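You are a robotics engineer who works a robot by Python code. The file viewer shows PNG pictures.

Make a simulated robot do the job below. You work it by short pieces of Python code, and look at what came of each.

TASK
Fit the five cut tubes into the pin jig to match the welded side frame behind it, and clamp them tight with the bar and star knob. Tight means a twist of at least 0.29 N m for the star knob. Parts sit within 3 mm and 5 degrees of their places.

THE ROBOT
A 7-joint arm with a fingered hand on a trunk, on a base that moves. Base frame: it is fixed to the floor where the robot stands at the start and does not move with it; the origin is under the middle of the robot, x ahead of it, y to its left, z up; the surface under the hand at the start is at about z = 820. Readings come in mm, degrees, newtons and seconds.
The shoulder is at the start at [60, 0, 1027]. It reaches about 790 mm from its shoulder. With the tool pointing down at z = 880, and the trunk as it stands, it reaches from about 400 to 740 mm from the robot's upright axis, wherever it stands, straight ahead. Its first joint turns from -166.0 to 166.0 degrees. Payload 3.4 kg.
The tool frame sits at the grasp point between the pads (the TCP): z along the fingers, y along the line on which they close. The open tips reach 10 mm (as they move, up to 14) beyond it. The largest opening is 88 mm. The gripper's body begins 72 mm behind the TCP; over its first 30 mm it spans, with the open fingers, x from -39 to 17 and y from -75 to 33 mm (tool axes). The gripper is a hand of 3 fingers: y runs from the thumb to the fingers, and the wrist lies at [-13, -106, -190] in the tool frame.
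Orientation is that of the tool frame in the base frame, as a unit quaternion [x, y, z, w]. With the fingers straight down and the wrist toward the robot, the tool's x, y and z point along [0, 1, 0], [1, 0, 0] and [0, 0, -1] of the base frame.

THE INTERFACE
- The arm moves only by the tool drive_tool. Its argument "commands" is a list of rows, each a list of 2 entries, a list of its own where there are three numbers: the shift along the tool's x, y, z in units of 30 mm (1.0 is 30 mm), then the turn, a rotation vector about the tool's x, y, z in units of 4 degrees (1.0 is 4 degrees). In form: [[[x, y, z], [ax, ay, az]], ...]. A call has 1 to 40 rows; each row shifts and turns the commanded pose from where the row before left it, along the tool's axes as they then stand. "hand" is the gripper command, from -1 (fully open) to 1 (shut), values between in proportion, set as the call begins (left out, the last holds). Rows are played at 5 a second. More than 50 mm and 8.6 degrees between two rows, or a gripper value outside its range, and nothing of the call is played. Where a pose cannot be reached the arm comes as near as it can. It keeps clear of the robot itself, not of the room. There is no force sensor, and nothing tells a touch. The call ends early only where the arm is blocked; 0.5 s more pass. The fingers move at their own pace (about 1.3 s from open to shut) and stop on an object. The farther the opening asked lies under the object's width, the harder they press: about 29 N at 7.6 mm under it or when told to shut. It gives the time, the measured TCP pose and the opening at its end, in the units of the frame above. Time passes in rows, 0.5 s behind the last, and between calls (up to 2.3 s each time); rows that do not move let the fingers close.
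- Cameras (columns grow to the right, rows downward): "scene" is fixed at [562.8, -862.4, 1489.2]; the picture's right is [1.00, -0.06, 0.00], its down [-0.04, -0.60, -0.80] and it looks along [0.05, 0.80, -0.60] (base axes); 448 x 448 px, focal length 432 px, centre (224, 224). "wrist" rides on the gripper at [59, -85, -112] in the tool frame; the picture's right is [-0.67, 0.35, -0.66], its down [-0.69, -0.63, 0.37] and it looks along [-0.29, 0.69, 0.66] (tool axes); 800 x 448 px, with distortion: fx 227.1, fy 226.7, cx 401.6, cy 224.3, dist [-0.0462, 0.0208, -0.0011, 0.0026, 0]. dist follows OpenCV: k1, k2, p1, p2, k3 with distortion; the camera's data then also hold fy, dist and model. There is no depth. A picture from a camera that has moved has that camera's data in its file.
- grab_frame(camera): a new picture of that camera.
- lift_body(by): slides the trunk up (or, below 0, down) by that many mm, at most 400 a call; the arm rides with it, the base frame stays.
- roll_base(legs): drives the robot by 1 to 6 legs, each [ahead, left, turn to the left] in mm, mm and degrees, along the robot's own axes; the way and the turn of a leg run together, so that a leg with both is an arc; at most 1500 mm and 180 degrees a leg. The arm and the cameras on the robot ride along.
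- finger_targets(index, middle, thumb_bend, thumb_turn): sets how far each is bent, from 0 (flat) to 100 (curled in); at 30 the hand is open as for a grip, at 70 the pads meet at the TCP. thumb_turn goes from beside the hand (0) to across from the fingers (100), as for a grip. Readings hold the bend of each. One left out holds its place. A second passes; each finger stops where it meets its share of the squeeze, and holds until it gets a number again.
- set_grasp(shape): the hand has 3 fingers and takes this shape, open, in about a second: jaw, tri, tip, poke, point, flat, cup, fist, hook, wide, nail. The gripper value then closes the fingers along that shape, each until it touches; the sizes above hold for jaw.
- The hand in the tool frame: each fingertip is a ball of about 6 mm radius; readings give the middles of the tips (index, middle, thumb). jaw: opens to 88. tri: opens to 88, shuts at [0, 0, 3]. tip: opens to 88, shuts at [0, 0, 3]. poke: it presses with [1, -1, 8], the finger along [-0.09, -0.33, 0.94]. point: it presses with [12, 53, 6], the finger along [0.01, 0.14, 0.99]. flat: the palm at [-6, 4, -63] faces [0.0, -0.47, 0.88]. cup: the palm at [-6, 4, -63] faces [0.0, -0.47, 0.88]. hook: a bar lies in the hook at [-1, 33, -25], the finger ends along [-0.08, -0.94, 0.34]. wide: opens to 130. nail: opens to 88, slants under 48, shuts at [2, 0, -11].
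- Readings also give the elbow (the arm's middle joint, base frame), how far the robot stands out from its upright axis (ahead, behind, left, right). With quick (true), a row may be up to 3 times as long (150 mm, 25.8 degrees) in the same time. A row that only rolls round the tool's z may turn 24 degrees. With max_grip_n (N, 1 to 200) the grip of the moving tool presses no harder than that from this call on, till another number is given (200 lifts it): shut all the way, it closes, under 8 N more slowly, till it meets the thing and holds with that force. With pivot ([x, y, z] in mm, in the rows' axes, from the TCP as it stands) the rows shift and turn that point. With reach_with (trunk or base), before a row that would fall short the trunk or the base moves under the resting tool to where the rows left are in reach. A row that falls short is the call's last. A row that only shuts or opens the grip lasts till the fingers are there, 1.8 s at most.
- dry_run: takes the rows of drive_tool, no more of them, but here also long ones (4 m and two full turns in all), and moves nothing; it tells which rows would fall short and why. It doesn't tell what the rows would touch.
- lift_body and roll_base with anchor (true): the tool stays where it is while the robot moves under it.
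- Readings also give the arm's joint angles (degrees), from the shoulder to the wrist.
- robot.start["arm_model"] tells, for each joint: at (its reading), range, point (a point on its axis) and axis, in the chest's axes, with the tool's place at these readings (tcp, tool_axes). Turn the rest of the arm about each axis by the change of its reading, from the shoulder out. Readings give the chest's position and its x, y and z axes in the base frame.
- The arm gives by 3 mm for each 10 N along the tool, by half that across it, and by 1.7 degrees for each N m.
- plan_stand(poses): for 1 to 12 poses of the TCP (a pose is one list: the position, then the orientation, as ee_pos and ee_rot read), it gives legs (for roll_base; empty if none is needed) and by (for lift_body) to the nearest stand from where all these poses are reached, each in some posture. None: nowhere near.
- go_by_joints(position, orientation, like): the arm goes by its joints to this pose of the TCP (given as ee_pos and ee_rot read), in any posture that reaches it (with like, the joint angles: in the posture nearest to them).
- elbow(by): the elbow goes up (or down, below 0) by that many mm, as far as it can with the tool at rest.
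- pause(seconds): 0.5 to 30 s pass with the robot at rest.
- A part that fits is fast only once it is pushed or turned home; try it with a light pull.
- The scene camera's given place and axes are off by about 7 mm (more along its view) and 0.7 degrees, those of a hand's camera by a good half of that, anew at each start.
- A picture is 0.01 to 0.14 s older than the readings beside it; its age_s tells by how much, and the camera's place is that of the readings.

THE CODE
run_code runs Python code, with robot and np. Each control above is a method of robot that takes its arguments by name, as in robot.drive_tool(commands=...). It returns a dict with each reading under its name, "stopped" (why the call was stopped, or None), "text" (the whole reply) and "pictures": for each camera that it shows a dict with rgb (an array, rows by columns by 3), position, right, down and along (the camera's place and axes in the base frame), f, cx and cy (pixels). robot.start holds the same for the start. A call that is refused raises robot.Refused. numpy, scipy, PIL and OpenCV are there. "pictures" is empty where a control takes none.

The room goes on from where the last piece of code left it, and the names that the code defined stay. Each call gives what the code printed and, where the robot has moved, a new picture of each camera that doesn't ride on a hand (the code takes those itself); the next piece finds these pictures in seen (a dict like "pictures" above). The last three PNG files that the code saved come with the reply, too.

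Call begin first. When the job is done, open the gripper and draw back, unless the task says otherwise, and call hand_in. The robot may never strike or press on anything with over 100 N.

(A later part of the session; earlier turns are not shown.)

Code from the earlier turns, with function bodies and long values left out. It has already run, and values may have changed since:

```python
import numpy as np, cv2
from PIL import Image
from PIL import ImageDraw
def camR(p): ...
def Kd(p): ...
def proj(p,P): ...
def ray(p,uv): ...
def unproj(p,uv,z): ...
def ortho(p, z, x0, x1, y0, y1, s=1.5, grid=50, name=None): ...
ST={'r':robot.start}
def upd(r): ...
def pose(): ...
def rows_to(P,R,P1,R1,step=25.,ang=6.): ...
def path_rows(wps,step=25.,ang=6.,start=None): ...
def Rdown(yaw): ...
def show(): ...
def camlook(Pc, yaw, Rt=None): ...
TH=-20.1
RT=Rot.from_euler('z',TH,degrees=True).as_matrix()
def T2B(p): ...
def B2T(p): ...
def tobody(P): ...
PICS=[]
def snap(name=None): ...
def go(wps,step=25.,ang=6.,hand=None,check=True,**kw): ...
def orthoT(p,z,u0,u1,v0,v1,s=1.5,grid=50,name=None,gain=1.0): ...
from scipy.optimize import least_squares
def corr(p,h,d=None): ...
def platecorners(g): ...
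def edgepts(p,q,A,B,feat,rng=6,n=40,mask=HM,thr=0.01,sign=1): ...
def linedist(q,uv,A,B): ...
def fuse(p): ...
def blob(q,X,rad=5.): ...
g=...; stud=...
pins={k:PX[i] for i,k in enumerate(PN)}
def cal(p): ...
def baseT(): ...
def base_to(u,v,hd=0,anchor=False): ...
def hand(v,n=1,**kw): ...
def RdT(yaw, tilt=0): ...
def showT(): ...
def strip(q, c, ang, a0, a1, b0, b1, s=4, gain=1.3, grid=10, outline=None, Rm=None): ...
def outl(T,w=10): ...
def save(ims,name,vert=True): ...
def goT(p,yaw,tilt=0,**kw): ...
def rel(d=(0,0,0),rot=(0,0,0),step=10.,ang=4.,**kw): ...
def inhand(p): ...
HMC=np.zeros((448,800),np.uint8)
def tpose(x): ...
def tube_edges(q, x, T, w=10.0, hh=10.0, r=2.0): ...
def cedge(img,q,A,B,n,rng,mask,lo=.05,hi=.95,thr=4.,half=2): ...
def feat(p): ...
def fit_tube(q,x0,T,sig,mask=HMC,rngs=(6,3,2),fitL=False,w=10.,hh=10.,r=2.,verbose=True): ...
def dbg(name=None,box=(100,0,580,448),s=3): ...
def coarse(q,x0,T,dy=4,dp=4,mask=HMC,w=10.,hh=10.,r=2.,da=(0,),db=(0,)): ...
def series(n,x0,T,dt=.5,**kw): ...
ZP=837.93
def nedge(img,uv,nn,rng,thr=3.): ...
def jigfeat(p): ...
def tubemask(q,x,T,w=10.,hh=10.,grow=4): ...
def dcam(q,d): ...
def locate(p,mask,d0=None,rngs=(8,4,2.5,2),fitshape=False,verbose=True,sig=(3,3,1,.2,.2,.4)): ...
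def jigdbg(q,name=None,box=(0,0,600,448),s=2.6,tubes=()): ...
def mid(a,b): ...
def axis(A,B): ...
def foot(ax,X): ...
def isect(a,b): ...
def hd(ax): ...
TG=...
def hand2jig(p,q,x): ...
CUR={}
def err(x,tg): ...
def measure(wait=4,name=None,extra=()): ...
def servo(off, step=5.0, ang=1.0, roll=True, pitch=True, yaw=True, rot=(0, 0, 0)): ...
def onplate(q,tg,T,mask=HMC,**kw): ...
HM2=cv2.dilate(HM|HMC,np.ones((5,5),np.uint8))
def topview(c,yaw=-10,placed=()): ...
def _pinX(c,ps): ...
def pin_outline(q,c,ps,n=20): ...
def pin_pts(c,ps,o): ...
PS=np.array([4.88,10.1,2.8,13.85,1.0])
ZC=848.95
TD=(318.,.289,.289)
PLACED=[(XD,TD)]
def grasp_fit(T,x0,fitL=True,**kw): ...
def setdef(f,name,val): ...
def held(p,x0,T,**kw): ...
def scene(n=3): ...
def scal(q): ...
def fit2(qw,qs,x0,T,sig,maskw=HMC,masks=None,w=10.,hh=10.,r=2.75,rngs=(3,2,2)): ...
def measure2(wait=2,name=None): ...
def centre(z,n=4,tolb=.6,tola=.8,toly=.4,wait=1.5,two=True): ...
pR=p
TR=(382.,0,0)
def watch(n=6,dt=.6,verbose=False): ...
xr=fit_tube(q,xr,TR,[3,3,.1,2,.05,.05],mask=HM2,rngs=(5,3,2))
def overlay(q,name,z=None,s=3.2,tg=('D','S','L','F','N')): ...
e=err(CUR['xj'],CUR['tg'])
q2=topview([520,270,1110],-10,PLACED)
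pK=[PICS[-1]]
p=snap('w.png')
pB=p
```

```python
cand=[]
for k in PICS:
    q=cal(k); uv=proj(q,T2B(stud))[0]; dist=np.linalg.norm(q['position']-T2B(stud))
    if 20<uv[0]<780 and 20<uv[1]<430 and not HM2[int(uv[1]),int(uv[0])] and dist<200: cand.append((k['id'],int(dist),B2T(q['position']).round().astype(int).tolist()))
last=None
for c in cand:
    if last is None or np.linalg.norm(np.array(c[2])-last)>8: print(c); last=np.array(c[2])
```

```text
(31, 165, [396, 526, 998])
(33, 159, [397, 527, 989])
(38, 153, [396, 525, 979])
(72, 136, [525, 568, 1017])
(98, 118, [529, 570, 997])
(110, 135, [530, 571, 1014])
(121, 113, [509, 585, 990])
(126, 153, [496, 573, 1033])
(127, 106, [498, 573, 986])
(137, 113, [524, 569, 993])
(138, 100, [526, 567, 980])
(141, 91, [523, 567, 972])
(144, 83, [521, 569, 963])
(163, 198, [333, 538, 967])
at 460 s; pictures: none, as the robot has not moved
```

```python
QS=[]
for i,xx,TT in [(38,[-3,0,-4,0,2,0],TD),(41,[-3,0,-4,0,2,0],TD),(72,[2.4,-1,-6,-2,0,0],TR),(126,None,None),(138,[1.9,-.4,-2.5,-2.7,0,0],TR),(163,[3,-.8,-2.6,-3.4,1.9,0],TR)]:
    k=PICS[i]; m=HM2.copy() if xx is None else HMC|tubemask(inhand(k),xx,TT,grow=6)
    if i==126: m|=tubemask(cal(k),xr,TR)
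    if i>50:
        for a,b in PLACED[:3]: m|=tubemask(cal(k),a,b,grow=0)
    q,d=locate(k,m,verbose=True); QS.append(q)
def studview(st,rad=4.):
    ims=[]
    for q in QS:
        s=14; im=Image.fromarray(strip(q,st,0,-16,16,-16,16,s,grid=0,gain=1.2)); d=ImageDraw.Draw(im,'RGBA')
        for r_,col in((rad,(255,0,0,200)),(5,(0,255,255,140))): d.ellipse([(16-r_)*s,(16-r_)*s,(16+r_)*s,(16+r_)*s],outline=col)
        ims.append(np.array(im))
    Image.fromarray(np.vstack([np.hstack(ims[:3]),np.hstack(ims[3:])])).save('o1.png')
studview(stud)
```

```text
jig d [-1.04 -0.01 -0.61 -0.   -0.03 -0.12] edges [(0, 7), (1, 14), (2, 16)] pins ['nA1', 'nA2', 'nB2', 'fA1', 'fA2', 'fS1', 'L1', 'L2'] med 0.19 
jig d [-0.72  0.11 -0.76 -0.05 -0.11 -0.18] edges [(0, 7), (1, 14), (2, 14)] pins ['nA1', 'nA2', 'fA1', 'fA2', 'fB1', 'fS1', 'fS2', 'L1', 'L2', 'L4'] med 0.22 
jig d [-0.79  0.42 -0.38 -0.12  0.11 -0.09] edges [(0, 5), (2, 3)] pins ['fA1', 'fB1', 'fS1', 'L2', 'D3'] med 0.24 
jig d [-0.22  0.49 -1.92 -0.37  0.14 -0.04] edges [(0, 9), (1, 17), (2, 7)] pins ['fA2', 'L2', 'D1', 'D3', 'D4'] med 0.15 
jig d [-0.6  -0.13 -0.69  0.02 -0.02 -0.06] edges [(0, 5), (1, 6)] pins ['fA1', 'fB1', 'L2'] med 0.25 
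jig d [ 2.34  2.59 -0.93 -0.2   0.22  0.34] edges [(1, 10), (2, 20)] pins ['fA1', 'fA2', 'L2'] med 0.30
at 460 s; pictures: o1.png
```

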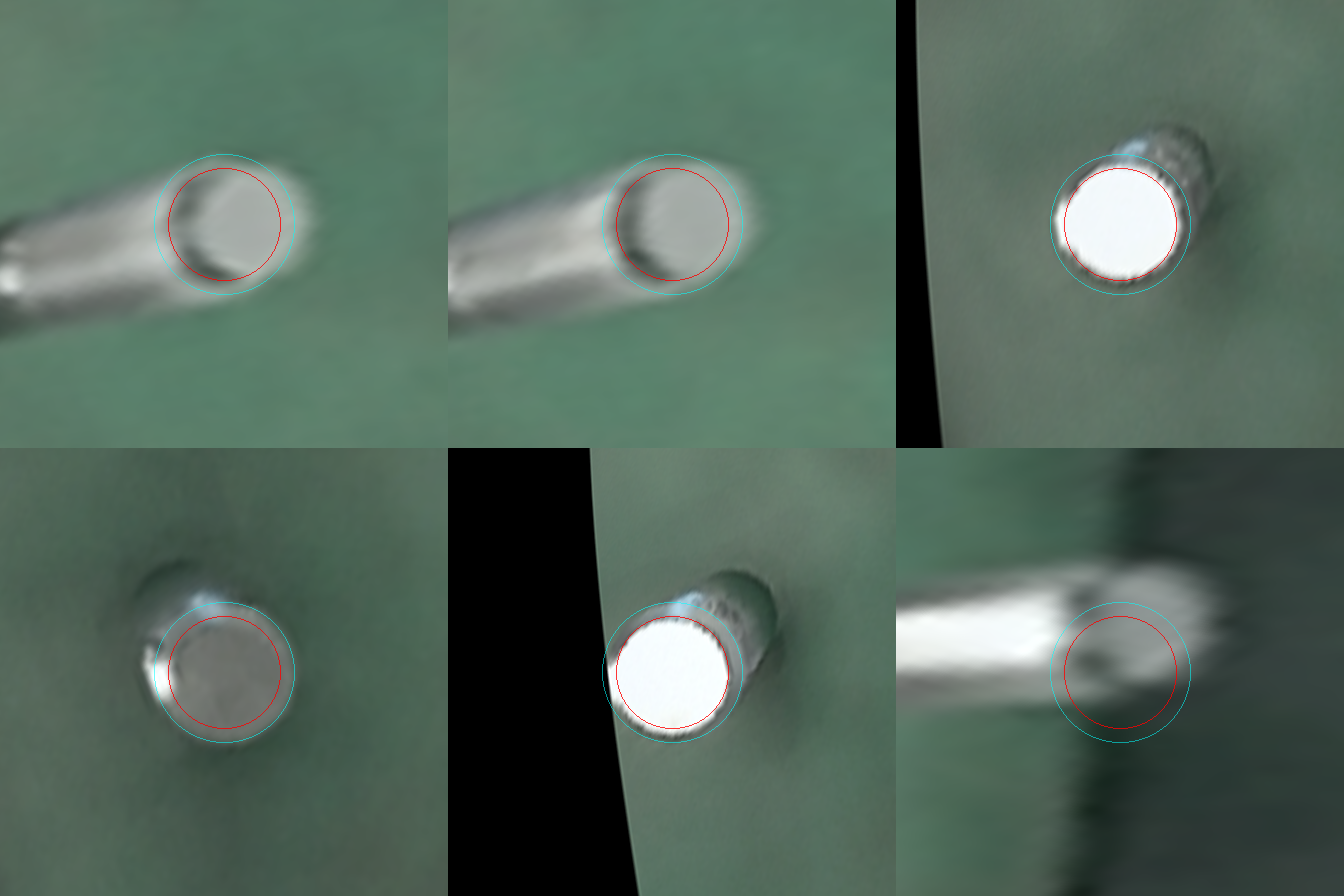

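```python
stud=np.array([511.5,553.7,883.1]); TB=(221.,0,0); KB=dict(w=15.,hh=6.,r=.3)
hand(-0.1,1)
cB=np.array([702.7,-63.7])+2.0*np.array([np.cos(np.radians(-15)),np.sin(np.radians(-15))])
goT([cB[0],cB[1],850],-105,step=10); goT([cB[0],cB[1],836],-105,step=5); showT()
p=snap(); zr=826.9-B2T(pose()[0])[2]
x=coarse(inhand(p),[2,0,zr,0,0,0],TB,1,0,mask=HM2,db=(-2,0,2),da=(-2,0,2),**KB)
x=fit_tube(inhand(p),x,TB,[3,3,2,2,.3,.3],mask=HM2,rngs=(5,3,2),**KB); print(zr); dbg('o1.png',box=(180,80,560,420),s=3.5)
```

```text
T [705.9 -67.1 835.4] yaw -105.18 zax [-0.002 -0.004 -1.   ] gap 46.5 J [-1.4, 77.3, -40.8, 53.4, 3.1, 56.5, 92.6] trunk 1.0
tube [3.19, -2.7, -10.28, -0.06, 0.36, -0.18, 221.0] n [27, 21, 7, 7, 7, 7] med 0.17
-8.499999999999886
at 463 s; pictures: scene, o1.png
```

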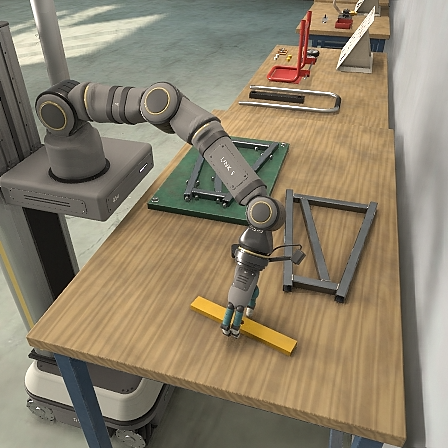

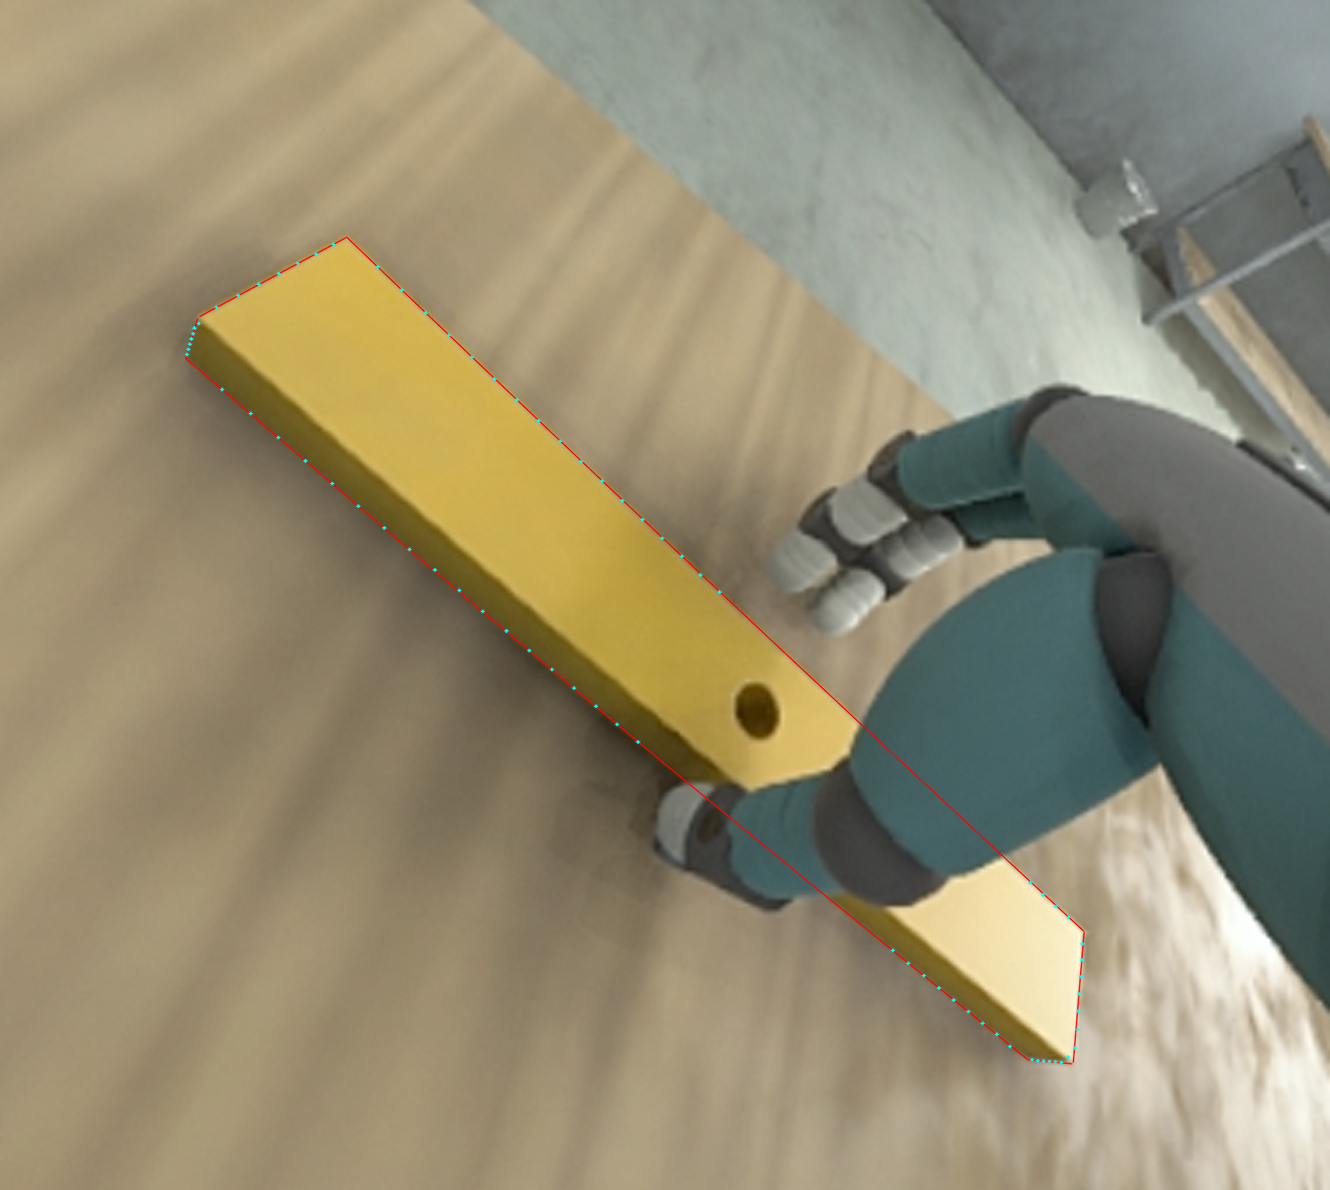

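```python
def Rhand(): return (RT.T@pose()[1])@np.diag([-1,1,-1.])   # a,b,up axes of the hand in the table frame
rel(Rhand()@[1.0,-2.0,-5.0],step=2); showT()
r=hand(0.1,2)
r=upd(robot.finger_targets(index=60,middle=60,thumb_bend=60)); print(r['bend'],r['fingertips'],r['finger_gap'])
upd(robot.pause(seconds=1)); p=snap(); pgB=p
x=coarse(inhand(p),[2,-.5,-5.3,0,0,0],TB,2,0,mask=HM2,db=(-2,0,2),da=(-2,0,2),**KB)
x=fit_tube(inhand(p),x,TB,[3,3,2,2,.3,.3],mask=HM2,rngs=(5,3,2),**KB)
CUR.update(xg=x.copy(),x=x.copy(),T=TB,tg=np.array([stud[0],stud[1],ZC+16,179.67,0,0]),pitch=None,d=np.zeros(6),kw=KB)
rel([0,0,12],step=3); ys=watch(3,1,True); dbg('o1.png',box=(180,80,560,420),s=3.5)
```

```text
T [703.7 -64.9 831.7] yaw -105.18 zax [ 0.    -0.002 -1.   ] gap 46.5 J [-1.8, 77.5, -40.8, 53.9, 3.2, 55.9, 93.0] trunk 1.0
[60.0, 59.0, 60.0, 100.0] [[4.6, 18.3, 2.6], [-8.3, 18.3, 4.1], [0.9, -20.0, 3.5]] 22.8
tube [1.73, -0.23, -5.28, -0.17, 0.42, -0.18, 221.0] n [26, 21, 7, 7, 7, 7] med 0.17
470.6 [1.29, -0.46, -5.8, -2.24, -1.08, -0.45] [[6.2, 17.8, 2.7], [-9.2, 17.1, 3.2], [2.6, -20.0, 2.8]] 22.9 [60.0, 60.0, 59.0, 100.0]
471.6 [1.31, -0.46, -5.8, -2.25, -1.04, -0.4] [[6.2, 17.8, 2.7], [-9.2, 17.1, 3.2], [2.6, -20.0, 2.8]] 22.9 [60.0, 60.0, 59.0, 100.0]
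472.6 [1.3, -0.46, -5.81, -2.25, -1.03, -0.4] [[6.2, 17.8, 2.7], [-9.2, 17.1, 3.2], [2.6, -20.0, 2.8]] 22.9 [60.0, 60.0, 59.0, 100.0]
yaw [-2.24 -2.25 -2.25] pitch [-1.08 -1.04 -1.03]
at 473 s; pictures: scene, o1.png
```

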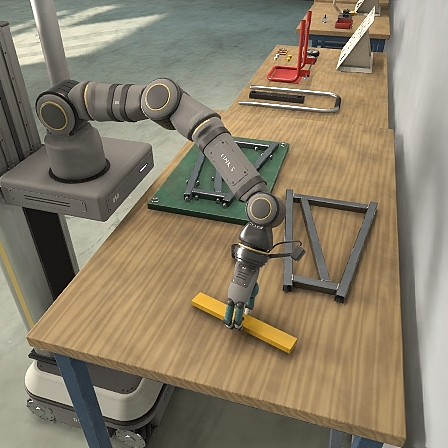

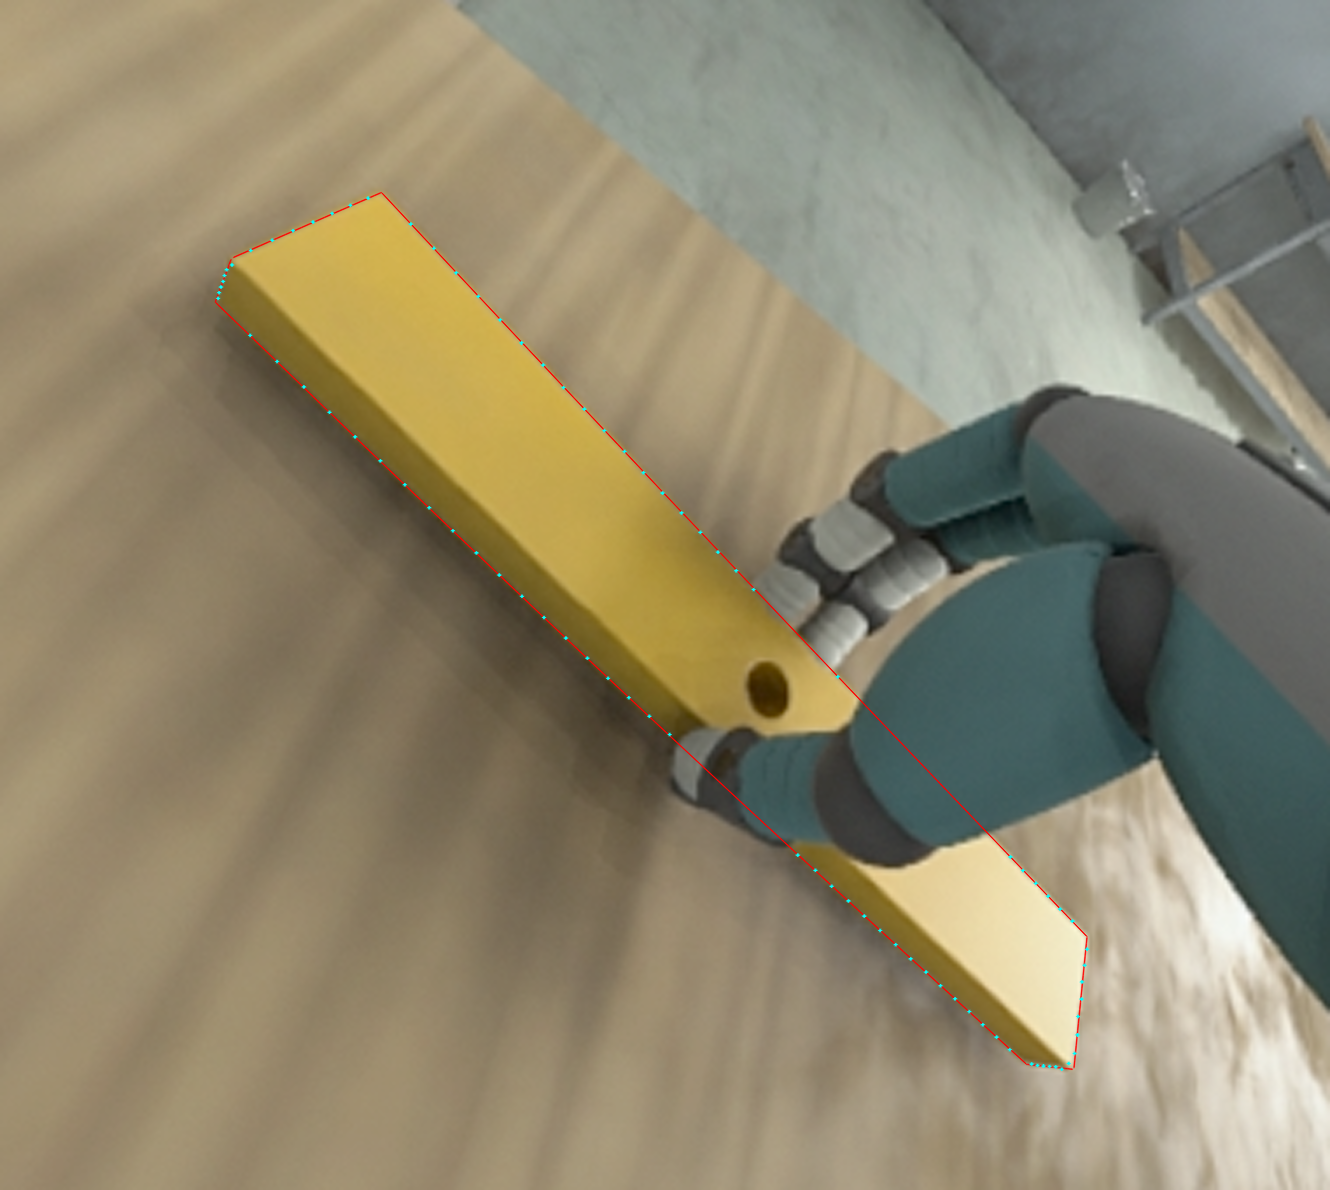

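```python
CUR['xg'][:3]=[1.35,-.45,-5.8]
rel([0,0,100],step=10)
goT([680,100,950],-90,step=12,ang=2)
base_to(100,260); base_to(40,560)
upd(robot.lift_body(by=-80,anchor=True)); showT()
goT([513,553,945],-88.1,step=10,ang=2); showT()
SS=np.array([5.0,883.1-ZP-.85,4.15,883.1-ZP,1.0])
def hits(cam,X,x,T,w=10.,hh=10.):
    c,R=tpose(x); o=(cam-c)@R; d=(X-cam)@R; ext=np.array([T[0]/2+1,w+.3,hh+.3])
    with np.errstate(divide='ignore',invalid='ignore'):
        t1=(-ext-o)/d; t2=(ext-o)/d
    tn=np.minimum(t1,t2).max(1); tf=np.maximum(t1,t2).min(1)
    return (tn<tf)&(tn<0.995)&(tf>0)
def locate2(p,mask,d0=None,rngs=(6,3.5,2.5,2),sig=(3,3,1.5,.25,.25,.4),verbose=True,occ=(),usestud=True):
    q0=cal(p); d=np.zeros(6) if d0 is None else np.array(d0,float); dp=d.copy(); C=platecorners(g); img=jigfeat(p); im2=feat(p)
    f=p['rgb'].astype(float); fe=(f[...,0]-f[...,1])/60; objs=[(k,c,PS) for k,c in pins.items()]+([('stud',stud[:2],SS)] if usestud else [])
    boxes=[(x,T,10.,10.) for x,T in PLACED]+list(occ); nb=len(PLACED); off=np.zeros(nb)
    def shifted(i,o):
        x=PLACED[i][0].copy(); x[:3]+=tpose(x)[1][:,1]*o; return x
    for rng in rngs:
        q=dcam(q0,d); cam=B2T(q['position']); eo=[];po=[];to=[]
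        m2=mask.copy()
        for b in boxes: m2|=tubemask(q,b[0],b[1],b[2],b[3],grow=2)
        for e in range(4):
            A,B=C[e],C[(e+1)%4]; inward=np.cross([0,0,1],B-A); inward/=np.linalg.norm(inward)
            if (q['position']-A)@inward<3: continue
            uv=edgepts(p,q,A,B,fe,rng,n=30,mask=m2,sign=0,thr=0.05)
            if len(uv)>2: eo.append((e,uv))
        for i,(x,T) in enumerate(PLACED):
            m3=mask.copy()
            for j,b in enumerate(boxes):
                if j!=i: m3|=tubemask(q,b[0],b[1],b[2],b[3],grow=4)
            for j,(k,A,B) in enumerate(tube_edges(q,x,T)[:2]):
                if A[2]<ZC+5: continue
                uv=cedge(im2,q,A,B,int(T[0]/18),rng,m3,thr=6)
                if len(uv)>2: to.append((i,j,ray(q,uv)@camR(q).T))
        if rng<=4:
          for k,c,ps in objs:
            o=pin_outline(q,c,ps,40 if k=='stud' else 20)
            if o is None or o[4]<26: continue
            X=pin_pts(c,ps,o); uv=proj(q,X); ij=uv.round().astype(int); free=mask[ij[:,1],ij[:,0]]==0
            for b in boxes: free&=~hits(cam,B2T(X),*b)
            if free.mean()<.35: continue
            e,ok=nedge(img,uv,o[3],rng); po.append((k,X,o,e,ok&free))
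        def res(x):
            q=dcam(q0,x[:6])
            r=[linedist(q,uv,C[e],C[(e+1)%4])/0.7 for e,uv in eo]
            r+=[(((proj(q,X)-e)*o[3]).sum(1)/0.7)[ok] for k,X,o,e,ok in po]
            for i,j,v in to:
                _,A,B=tube_edges(q,shifted(i,x[6+i]),PLACED[i][1])[j]; nn=np.cross(A-q['position'],B-q['position'])
                r.append(v@camR(q)@nn/np.linalg.norm(nn)*227/.9)
            r=np.concatenate(r+[np.zeros(1)]); ST['med']=np.median(np.abs(r))*.7
            r=np.sign(r)*np.sqrt(np.log1p(r*r)) if rng<=4 else np.sign(r)*np.sqrt(2*(np.sqrt(1+r*r)-1))
            return np.r_[r,(x[:6]-dp)/sig,x[6:]/.35]
        so=least_squares(res,np.r_[d,off]); d=so.x[:6]; off=so.x[6:]
    if verbose: print('  jig d',d.round(2),'edges',[(e,len(u)) for e,u in eo],'tubes',[(i,len(v)) for i,j,v in to],off.round(1),'pins',[k for k,*_ in po],'med %.2f'%ST['med'])
    ST['jd']=(eo,po,PS)
    return dcam(q0,d),d
HMB=cv2.dilate(HMC,np.ones((5,5),np.uint8)); cv2.fillPoly(HMB,[np.array([(368,296),(376,283),(400,285),(430,335),(400,325),(372,310)])],1)
def measureB(wait=1,name=None,box=(150,100,560,440),s=3.6):
    if wait: upd(robot.pause(seconds=wait))
    p=snap(); x=held(p,CUR['x'],TB,mask=HMB,**KB); CUR['x']=x
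    m=HMB|tubemask(inhand(p),x,TB,15,6,grow=3)
    q,d=locate2(p,m,CUR['d']); CUR['d']=d; CUR['q']=q; xj=hand2jig(p,q,x); CUR['xj']=xj
    print('  err',err(xj,CUR['tg']).round(2).tolist())
    if name:
        im=jigdbg(q,None,box=box,s=s); o=pin_outline(q,stud[:2],SS,40)
        cv2.polylines(im,[np.round(((proj(q,pin_pts(stud[:2],SS,o))-box[:2]+.5)*s-.5)*16).astype(np.int32)],True,(0,255,255),1,cv2.LINE_AA,4)
        Image.fromarray(im).save(name)
measureB(2,'o1.png')
```

```text
base [101.  259.5  -0.5]
base [ 3.700e+01  5.633e+02 -1.000e-01]
T [563.  463.2 951.5] yaw -89.60 zax [-0.003  0.004 -1.   ] gap 22.9 J [-35.5, 38.8, -49.2, 86.2, -9.3, 62.2, 87.9] trunk 81.0
T [514.8 552.8 946.3] yaw -88.20 zax [ 0.    -0.002 -1.   ] gap 22.9 J [-54.6, 31.0, -51.7, 99.3, -14.6, 64.2, 101.3] trunk 81.0
tube [1.13, -0.55, -6.23, -2.92, -1.86, -0.29, 221.0] n [32, 22, 7, 7, 7, 7] med 0.18
  jig d [-0.81 -0.91 -0.52  0.09 -0.26 -0.06] edges [(0, 18), (1, 20), (3, 6)] tubes [(0, 9), (3, 16), (4, 5)] [-0.1 -0.  -0.  -0.4 -0. ] pins ['nA2', 'fA1', 'fA2', 'fB1', 'fB2', 'L2', 'L4', 'D1', 'D3', 'stud'] med 0.31
  err [-3.01, 1.51, 73.73, -0.81, -2.05, -0.27]
at 488 s; pictures: scene, o1.png
```

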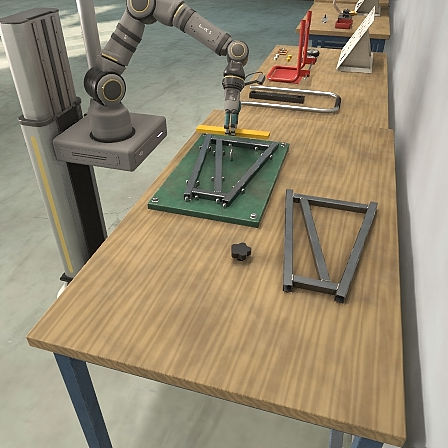

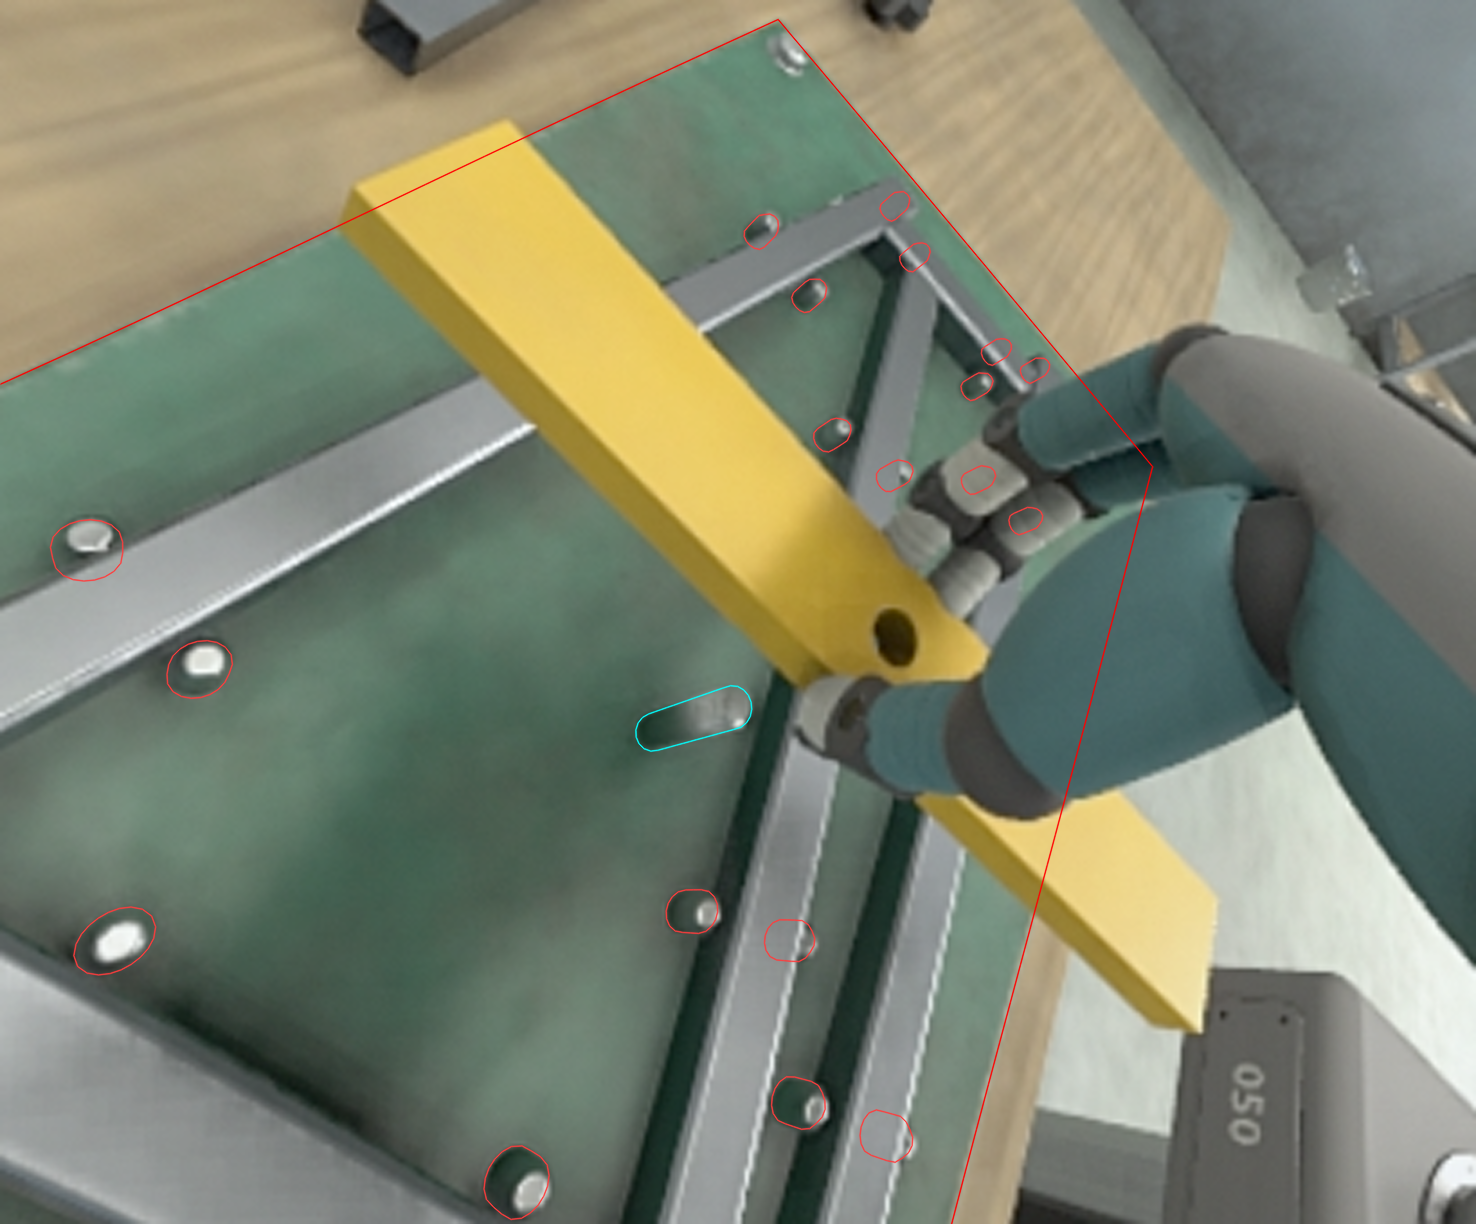

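```python
CUR['xg'][:3]=[1.15,-.55,-6.2]
servo([0,0,36],step=5,ang=.4,roll=False); measureB(1.5)
for i in range(5):
    servo([0,0,27],step=2,ang=.3,roll=False); measureB(1,'o1.png')
    e=err(CUR['xj'],CUR['tg'])
    if np.hypot(e[0],e[1])<.6: break
showT()
x=CUR['x']; c,R=tpose(x)
im=strip(inhand(PICS[-1]),c+R[:,2]*6,0,-25,25,-20,20,16,Rm=R,outline=[(5.5*np.cos(t),5.5*np.sin(t)) for t in np.linspace(0,6.28,40)]); save([im],'o2.png')
```

```text
tube [0.99, -0.55, -6.35, -3.02, -2.0, -0.19, 221.0] n [32, 22, 7, 7, 7, 7] med 0.15
  jig d [-0.16 -0.23 -0.79  0.   -0.24 -0.03] edges [(0, 17), (1, 24), (3, 4)] tubes [(0, 6), (3, 16), (4, 4)] [ 0.   0.   0.  -0.3  0. ] pins ['nA2', 'fA1', 'fA2', 'fB1', 'fB2', 'L2', 'S1', 'D1', 'D3', 'stud'] med 0.27
  err [0.13, -1.68, 35.39, -0.04, -0.35, -0.29]
tube [1.01, -0.56, -6.39, -3.04, -2.17, -0.16, 221.0] n [32, 22, 7, 7, 7, 7] med 0.17
  jig d [ 0.1  -0.51 -0.09  0.   -0.23 -0.1 ] edges [(0, 15), (1, 24), (3, 3)] tubes [(0, 6), (3, 16), (4, 3)] [ 0.1 -0.   0.  -0.4  0. ] pins ['nA2', 'fA1', 'fA2', 'fB1', 'fB2', 'L2', 'S1', 'D1', 'D3', 'stud'] med 0.27
  err [0.2, 0.37, 26.97, -0.04, 0.0, -0.02]
T [511.3 553.3 898.9] yaw -87.28 zax [-0.042 -0.002 -0.999] gap 22.9 J [-51.8, 36.3, -48.3, 101.0, -12.0, 59.6, 101.2] trunk 81.0
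at 494 s; pictures: scene, o1.png, o2.png
```

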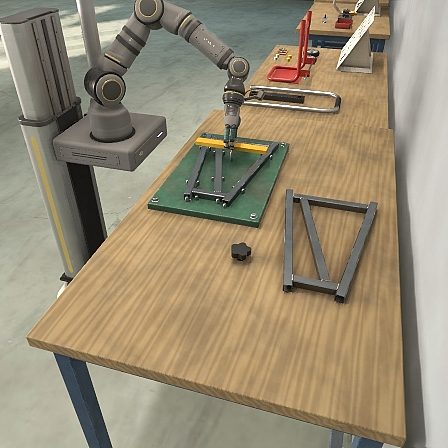

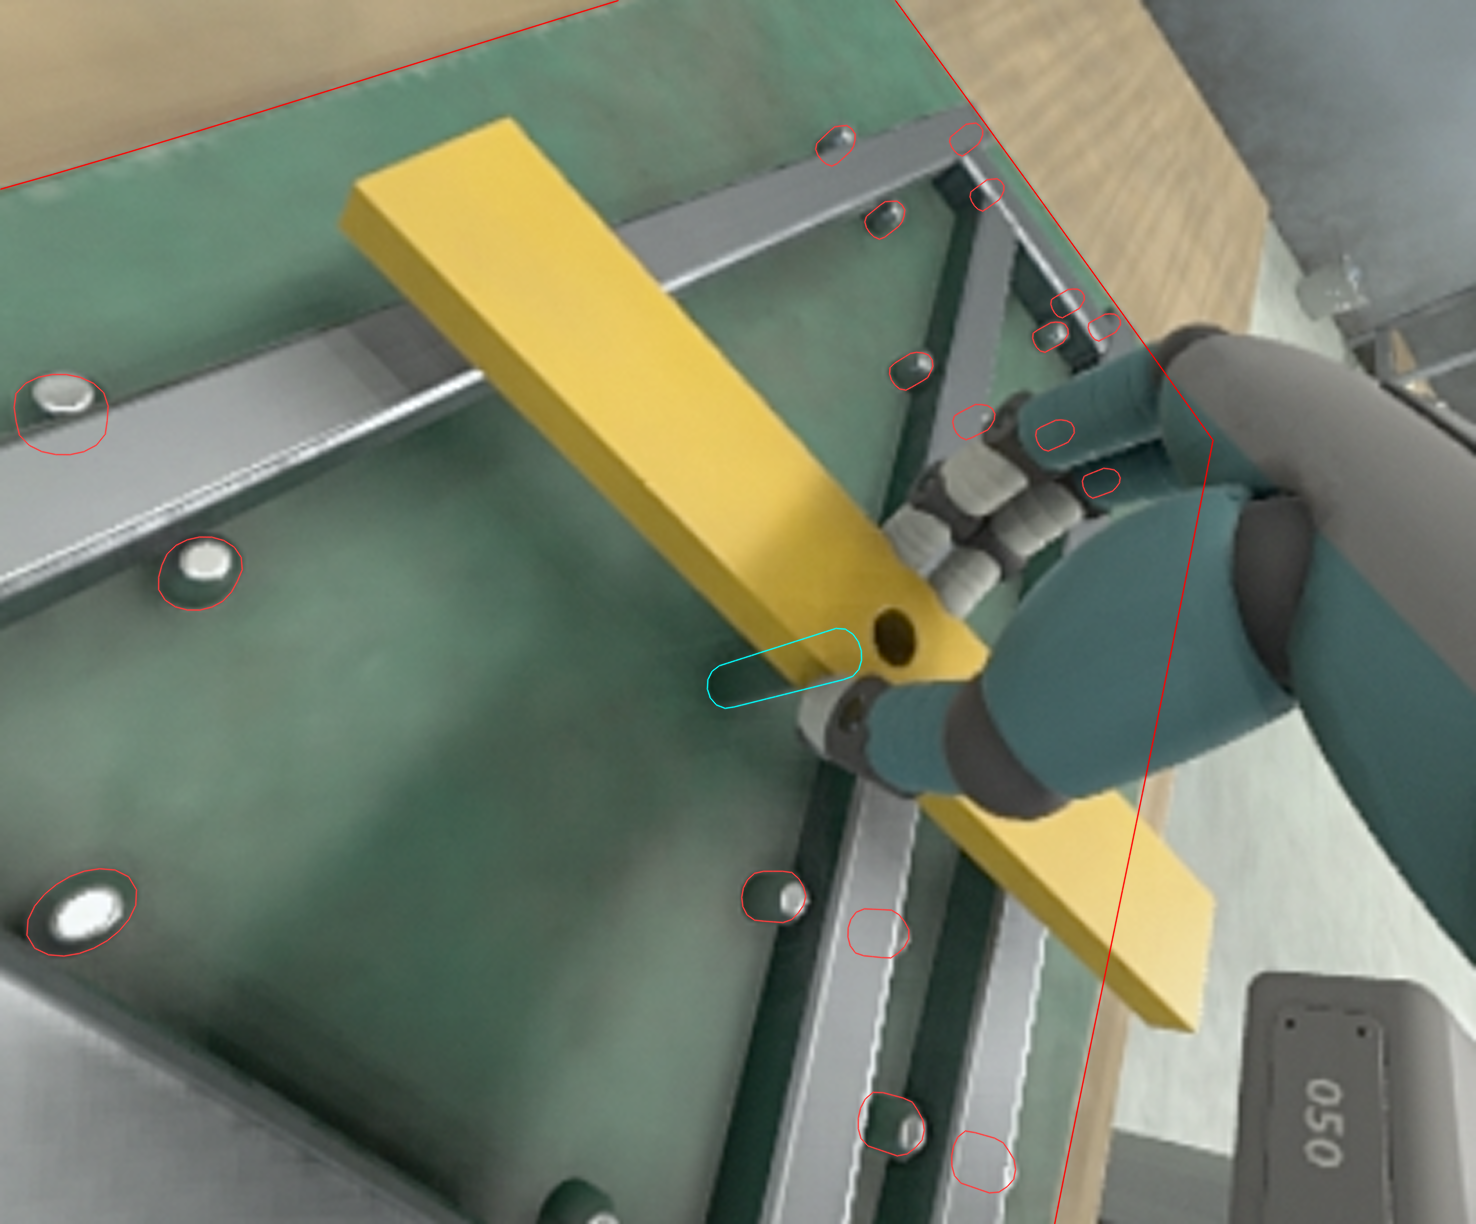

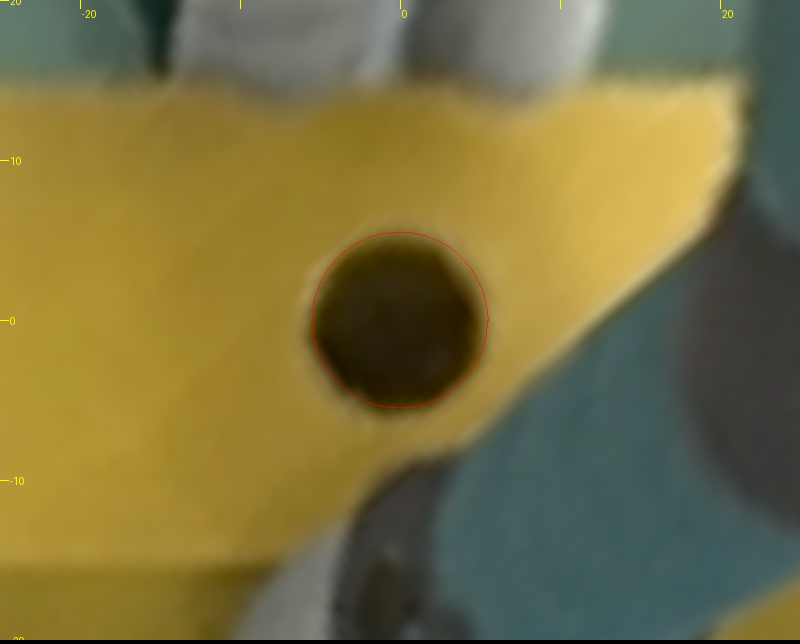

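```python
rel([0,0,-6],step=1); measureB(1); showT()
```

```text
tube [0.85, -0.79, -6.47, -3.61, -2.31, -0.37, 221.0] n [33, 23, 7, 7, 7, 7] med 0.2
  jig d [-0.6   0.72 -0.88 -0.01 -0.25 -0.12] edges [(0, 9), (1, 24), (3, 3)] tubes [(0, 5), (3, 15)] [ 0.   0.   0.  -0.4  0. ] pins ['nA2', 'fA1', 'fA2', 'fB1', 'fB2', 'L2', 'S1', 'D1', 'D3'] med 0.32
  err [0.44, 0.47, 20.33, -0.63, -0.2, -0.3]
T [511.9 550.7 893.1] yaw -87.15 zax [-0.041 -0.    -0.999] gap 22.9 J [-51.5, 37.0, -47.9, 101.4, -11.6, 58.6, 101.5] trunk 81.0
at 497 s; pictures: scene
```

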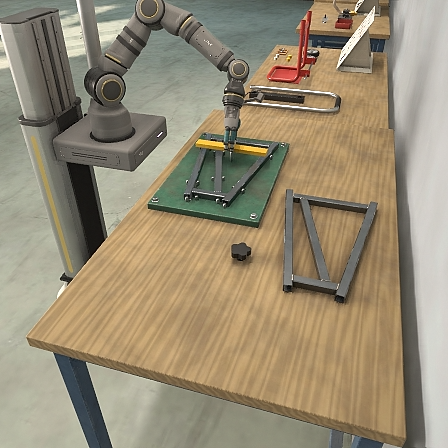

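```python
for z in (12,4,-0.4):
    servo([0,0,z],step=1.5,ang=.3,roll=False); measureB(.7,'o1.png')
    if abs(err(CUR['xj'],CUR['tg'])[2]-z)>2: break
showT()
```

```text
tube [0.92, -0.81, -6.57, -3.62, -2.41, -0.33, 221.0] n [33, 23, 7, 7, 7, 7] med 0.2
  jig d [ 0.18  0.04 -0.28  0.05 -0.28 -0.15] edges [(0, 8), (1, 24), (3, 4)] tubes [(0, 4), (3, 16)] [ 0.1  0.   0.  -0.3  0. ] pins ['nA2', 'fA1', 'fA2', 'fB1', 'fB2', 'L2', 'S1', 'D1', 'D3'] med 0.35
  err [0.24, 0.22, 11.66, -0.14, -0.18, -0.11]
tube [0.98, -0.78, -6.68, -3.66, -2.55, -0.35, 221.0] n [33, 23, 7, 7, 7, 7] med 0.25
  jig d [ 1.06 -0.04 -0.09 -0.08 -0.23 -0.14] edges [(0, 8), (1, 23), (3, 4)] tubes [(0, 3), (3, 16)] [ 0.   0.   0.  -0.2  0. ] pins ['nA2', 'fA1', 'fA2', 'fB1', 'fB2', 'L2', 'S1', 'D1', 'D3'] med 0.35
  err [-0.73, -0.37, 4.18, 0.3, 0.21, 0.09]
tube [0.93, -0.77, -6.58, -3.83, -2.83, -0.5, 221.0] n [33, 23, 7, 7, 7, 7] med 0.23
  jig d [-0.12  0.2   0.13 -0.12 -0.17 -0.09] edges [(0, 8), (1, 23), (3, 5)] tubes [(0, 3), (3, 16)] [ 0.1  0.   0.  -0.3  0. ] pins ['nA2', 'fA1', 'fA2', 'fB1', 'fB2', 'L2', 'S1', 'D1', 'D3'] med 0.25
  err [0.06, 0.34, 0.53, -0.29, -0.29, -0.48]
T [512.  552.6 872.6] yaw -86.70 zax [-0.047  0.002 -0.999] gap 22.9 J [-50.3, 39.4, -46.4, 101.8, -10.6, 56.0, 101.6] trunk 81.0
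at 503 s; pictures: scene, o1.png
```

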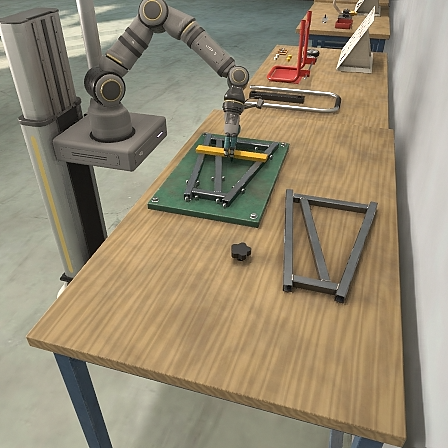

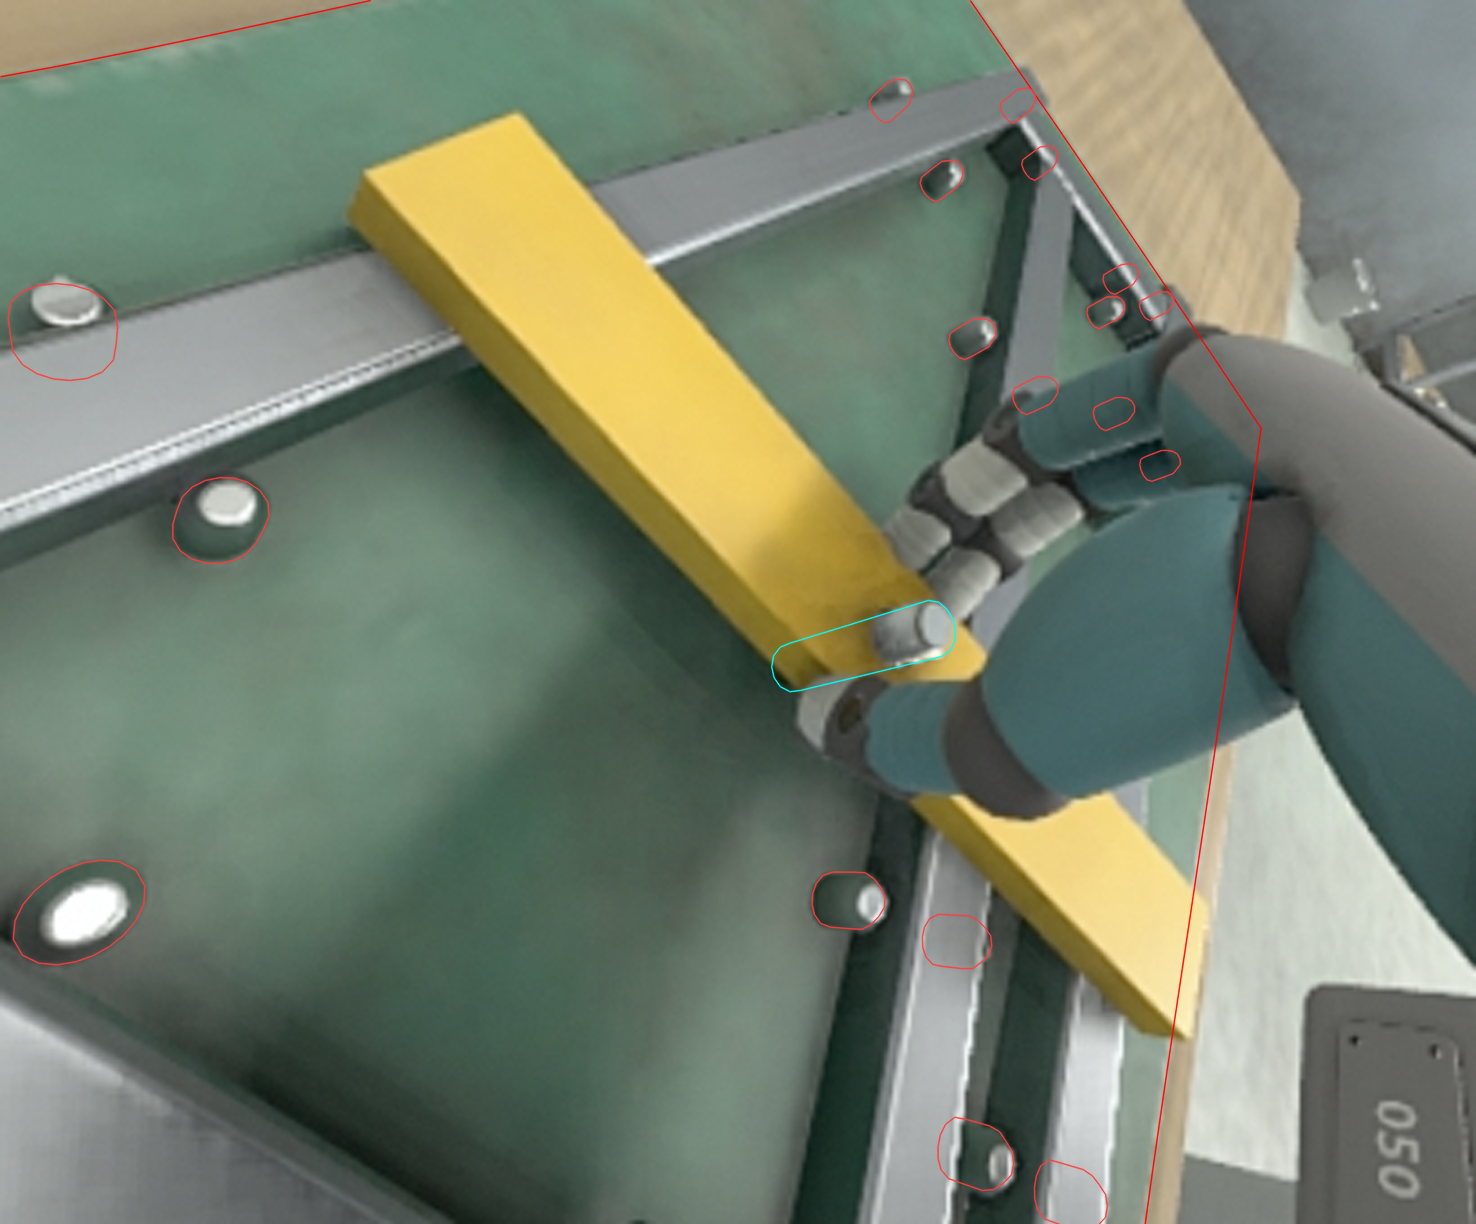

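```python
rel([0,0,-.7],step=1)
r=upd(robot.finger_targets(index=50,middle=50,thumb_bend=50)); rel([0,0,70],step=12); r=hand(-0.5,1); showT()
XB=np.array([stud[0],stud[1],ZC+16,-.5,0,0]); OCC=[(XB,TB,15.,6.)]
p=snap('w.png'); q,d=locate2(p,HM2,CUR['d'],occ=OCC)
xb=fit_tube(q,XB,TB,[2,2,1,2,.3,.3],mask=HM2,**KB)
kc=np.array([648,133,845.]); cand=[]
for k in PICS:
    q=cal(k); uv=proj(q,T2B(kc))[0]; dist=np.linalg.norm(q['position']-T2B(kc))
    if 30<uv[0]<770 and 30<uv[1]<420 and not HM2[int(uv[1]),int(uv[0])] and dist<330: cand.append((k['id'],int(dist),B2T(q['position']).round().astype(int).tolist()))
last=None; sel=[]
for c in cand:
    if last is None or np.linalg.norm(np.array(c[2])-last)>25: print(c); last=np.array(c[2]); sel.append(c[0])
def look(q,X,half=40,s=5,gain=2.0):
    # virtual pinhole view aimed at X, vertical up, scale s px/mm at X
    f=T2B(X)-q['position']; f/=np.linalg.norm(f); rr=np.cross(f,[0,0,1.]); rr/=np.linalg.norm(rr); up=np.cross(rr,f)
    return strip(q,X,0,-half,half,-half,half,s,gain=gain,Rm=np.c_[B2T(rr),B2T(up),B2T(f)])
ims=[look(cal(PICS[i]),kc) for i in sel[:12]]
while len(ims)%4: ims.append(ims[0]*0)
Image.fromarray(np.vstack([np.hstack(ims[i:i+4]) for i in range(0,len(ims),4)])).save('o1.png')
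```

```text
T [507.7 552.2 941.1] yaw -86.70 zax [-0.047  0.002 -0.999] gap 65.1 J [-53.7, 30.8, -50.5, 99.6, -14.6, 65.1, 98.9] trunk 81.0
  jig d [-1.02 -0.13  0.22  0.01 -0.31 -0.09] edges [(0, 18), (1, 24), (3, 6)] tubes [(0, 4), (2, 4), (3, 17), (4, 3)] [-0.  -0.  -0.  -0.5  0. ] pins ['nA2', 'fA1', 'fA2', 'fB1', 'fB2', 'L1', 'L2', 'L4', 'D1', 'D3', 'stud'] med 0.31
tube [511.66, 552.94, 865.83, -0.82, -0.07, 0.02, 221.0] n [24, 29, 5, 7, 7, 7] med 0.22
(9, 307, [564, 63, 1132])
(43, 320, [524, 296, 1092])
(44, 186, [589, 188, 1012])
(45, 134, [586, 187, 951])
(48, 324, [566, 409, 996])
(55, 316, [566, 412, 971])
(146, 322, [539, 292, 1103])
(166, 219, [666, 103, 1062])
at 507 s; pictures: scene, w.png, o1.png
```

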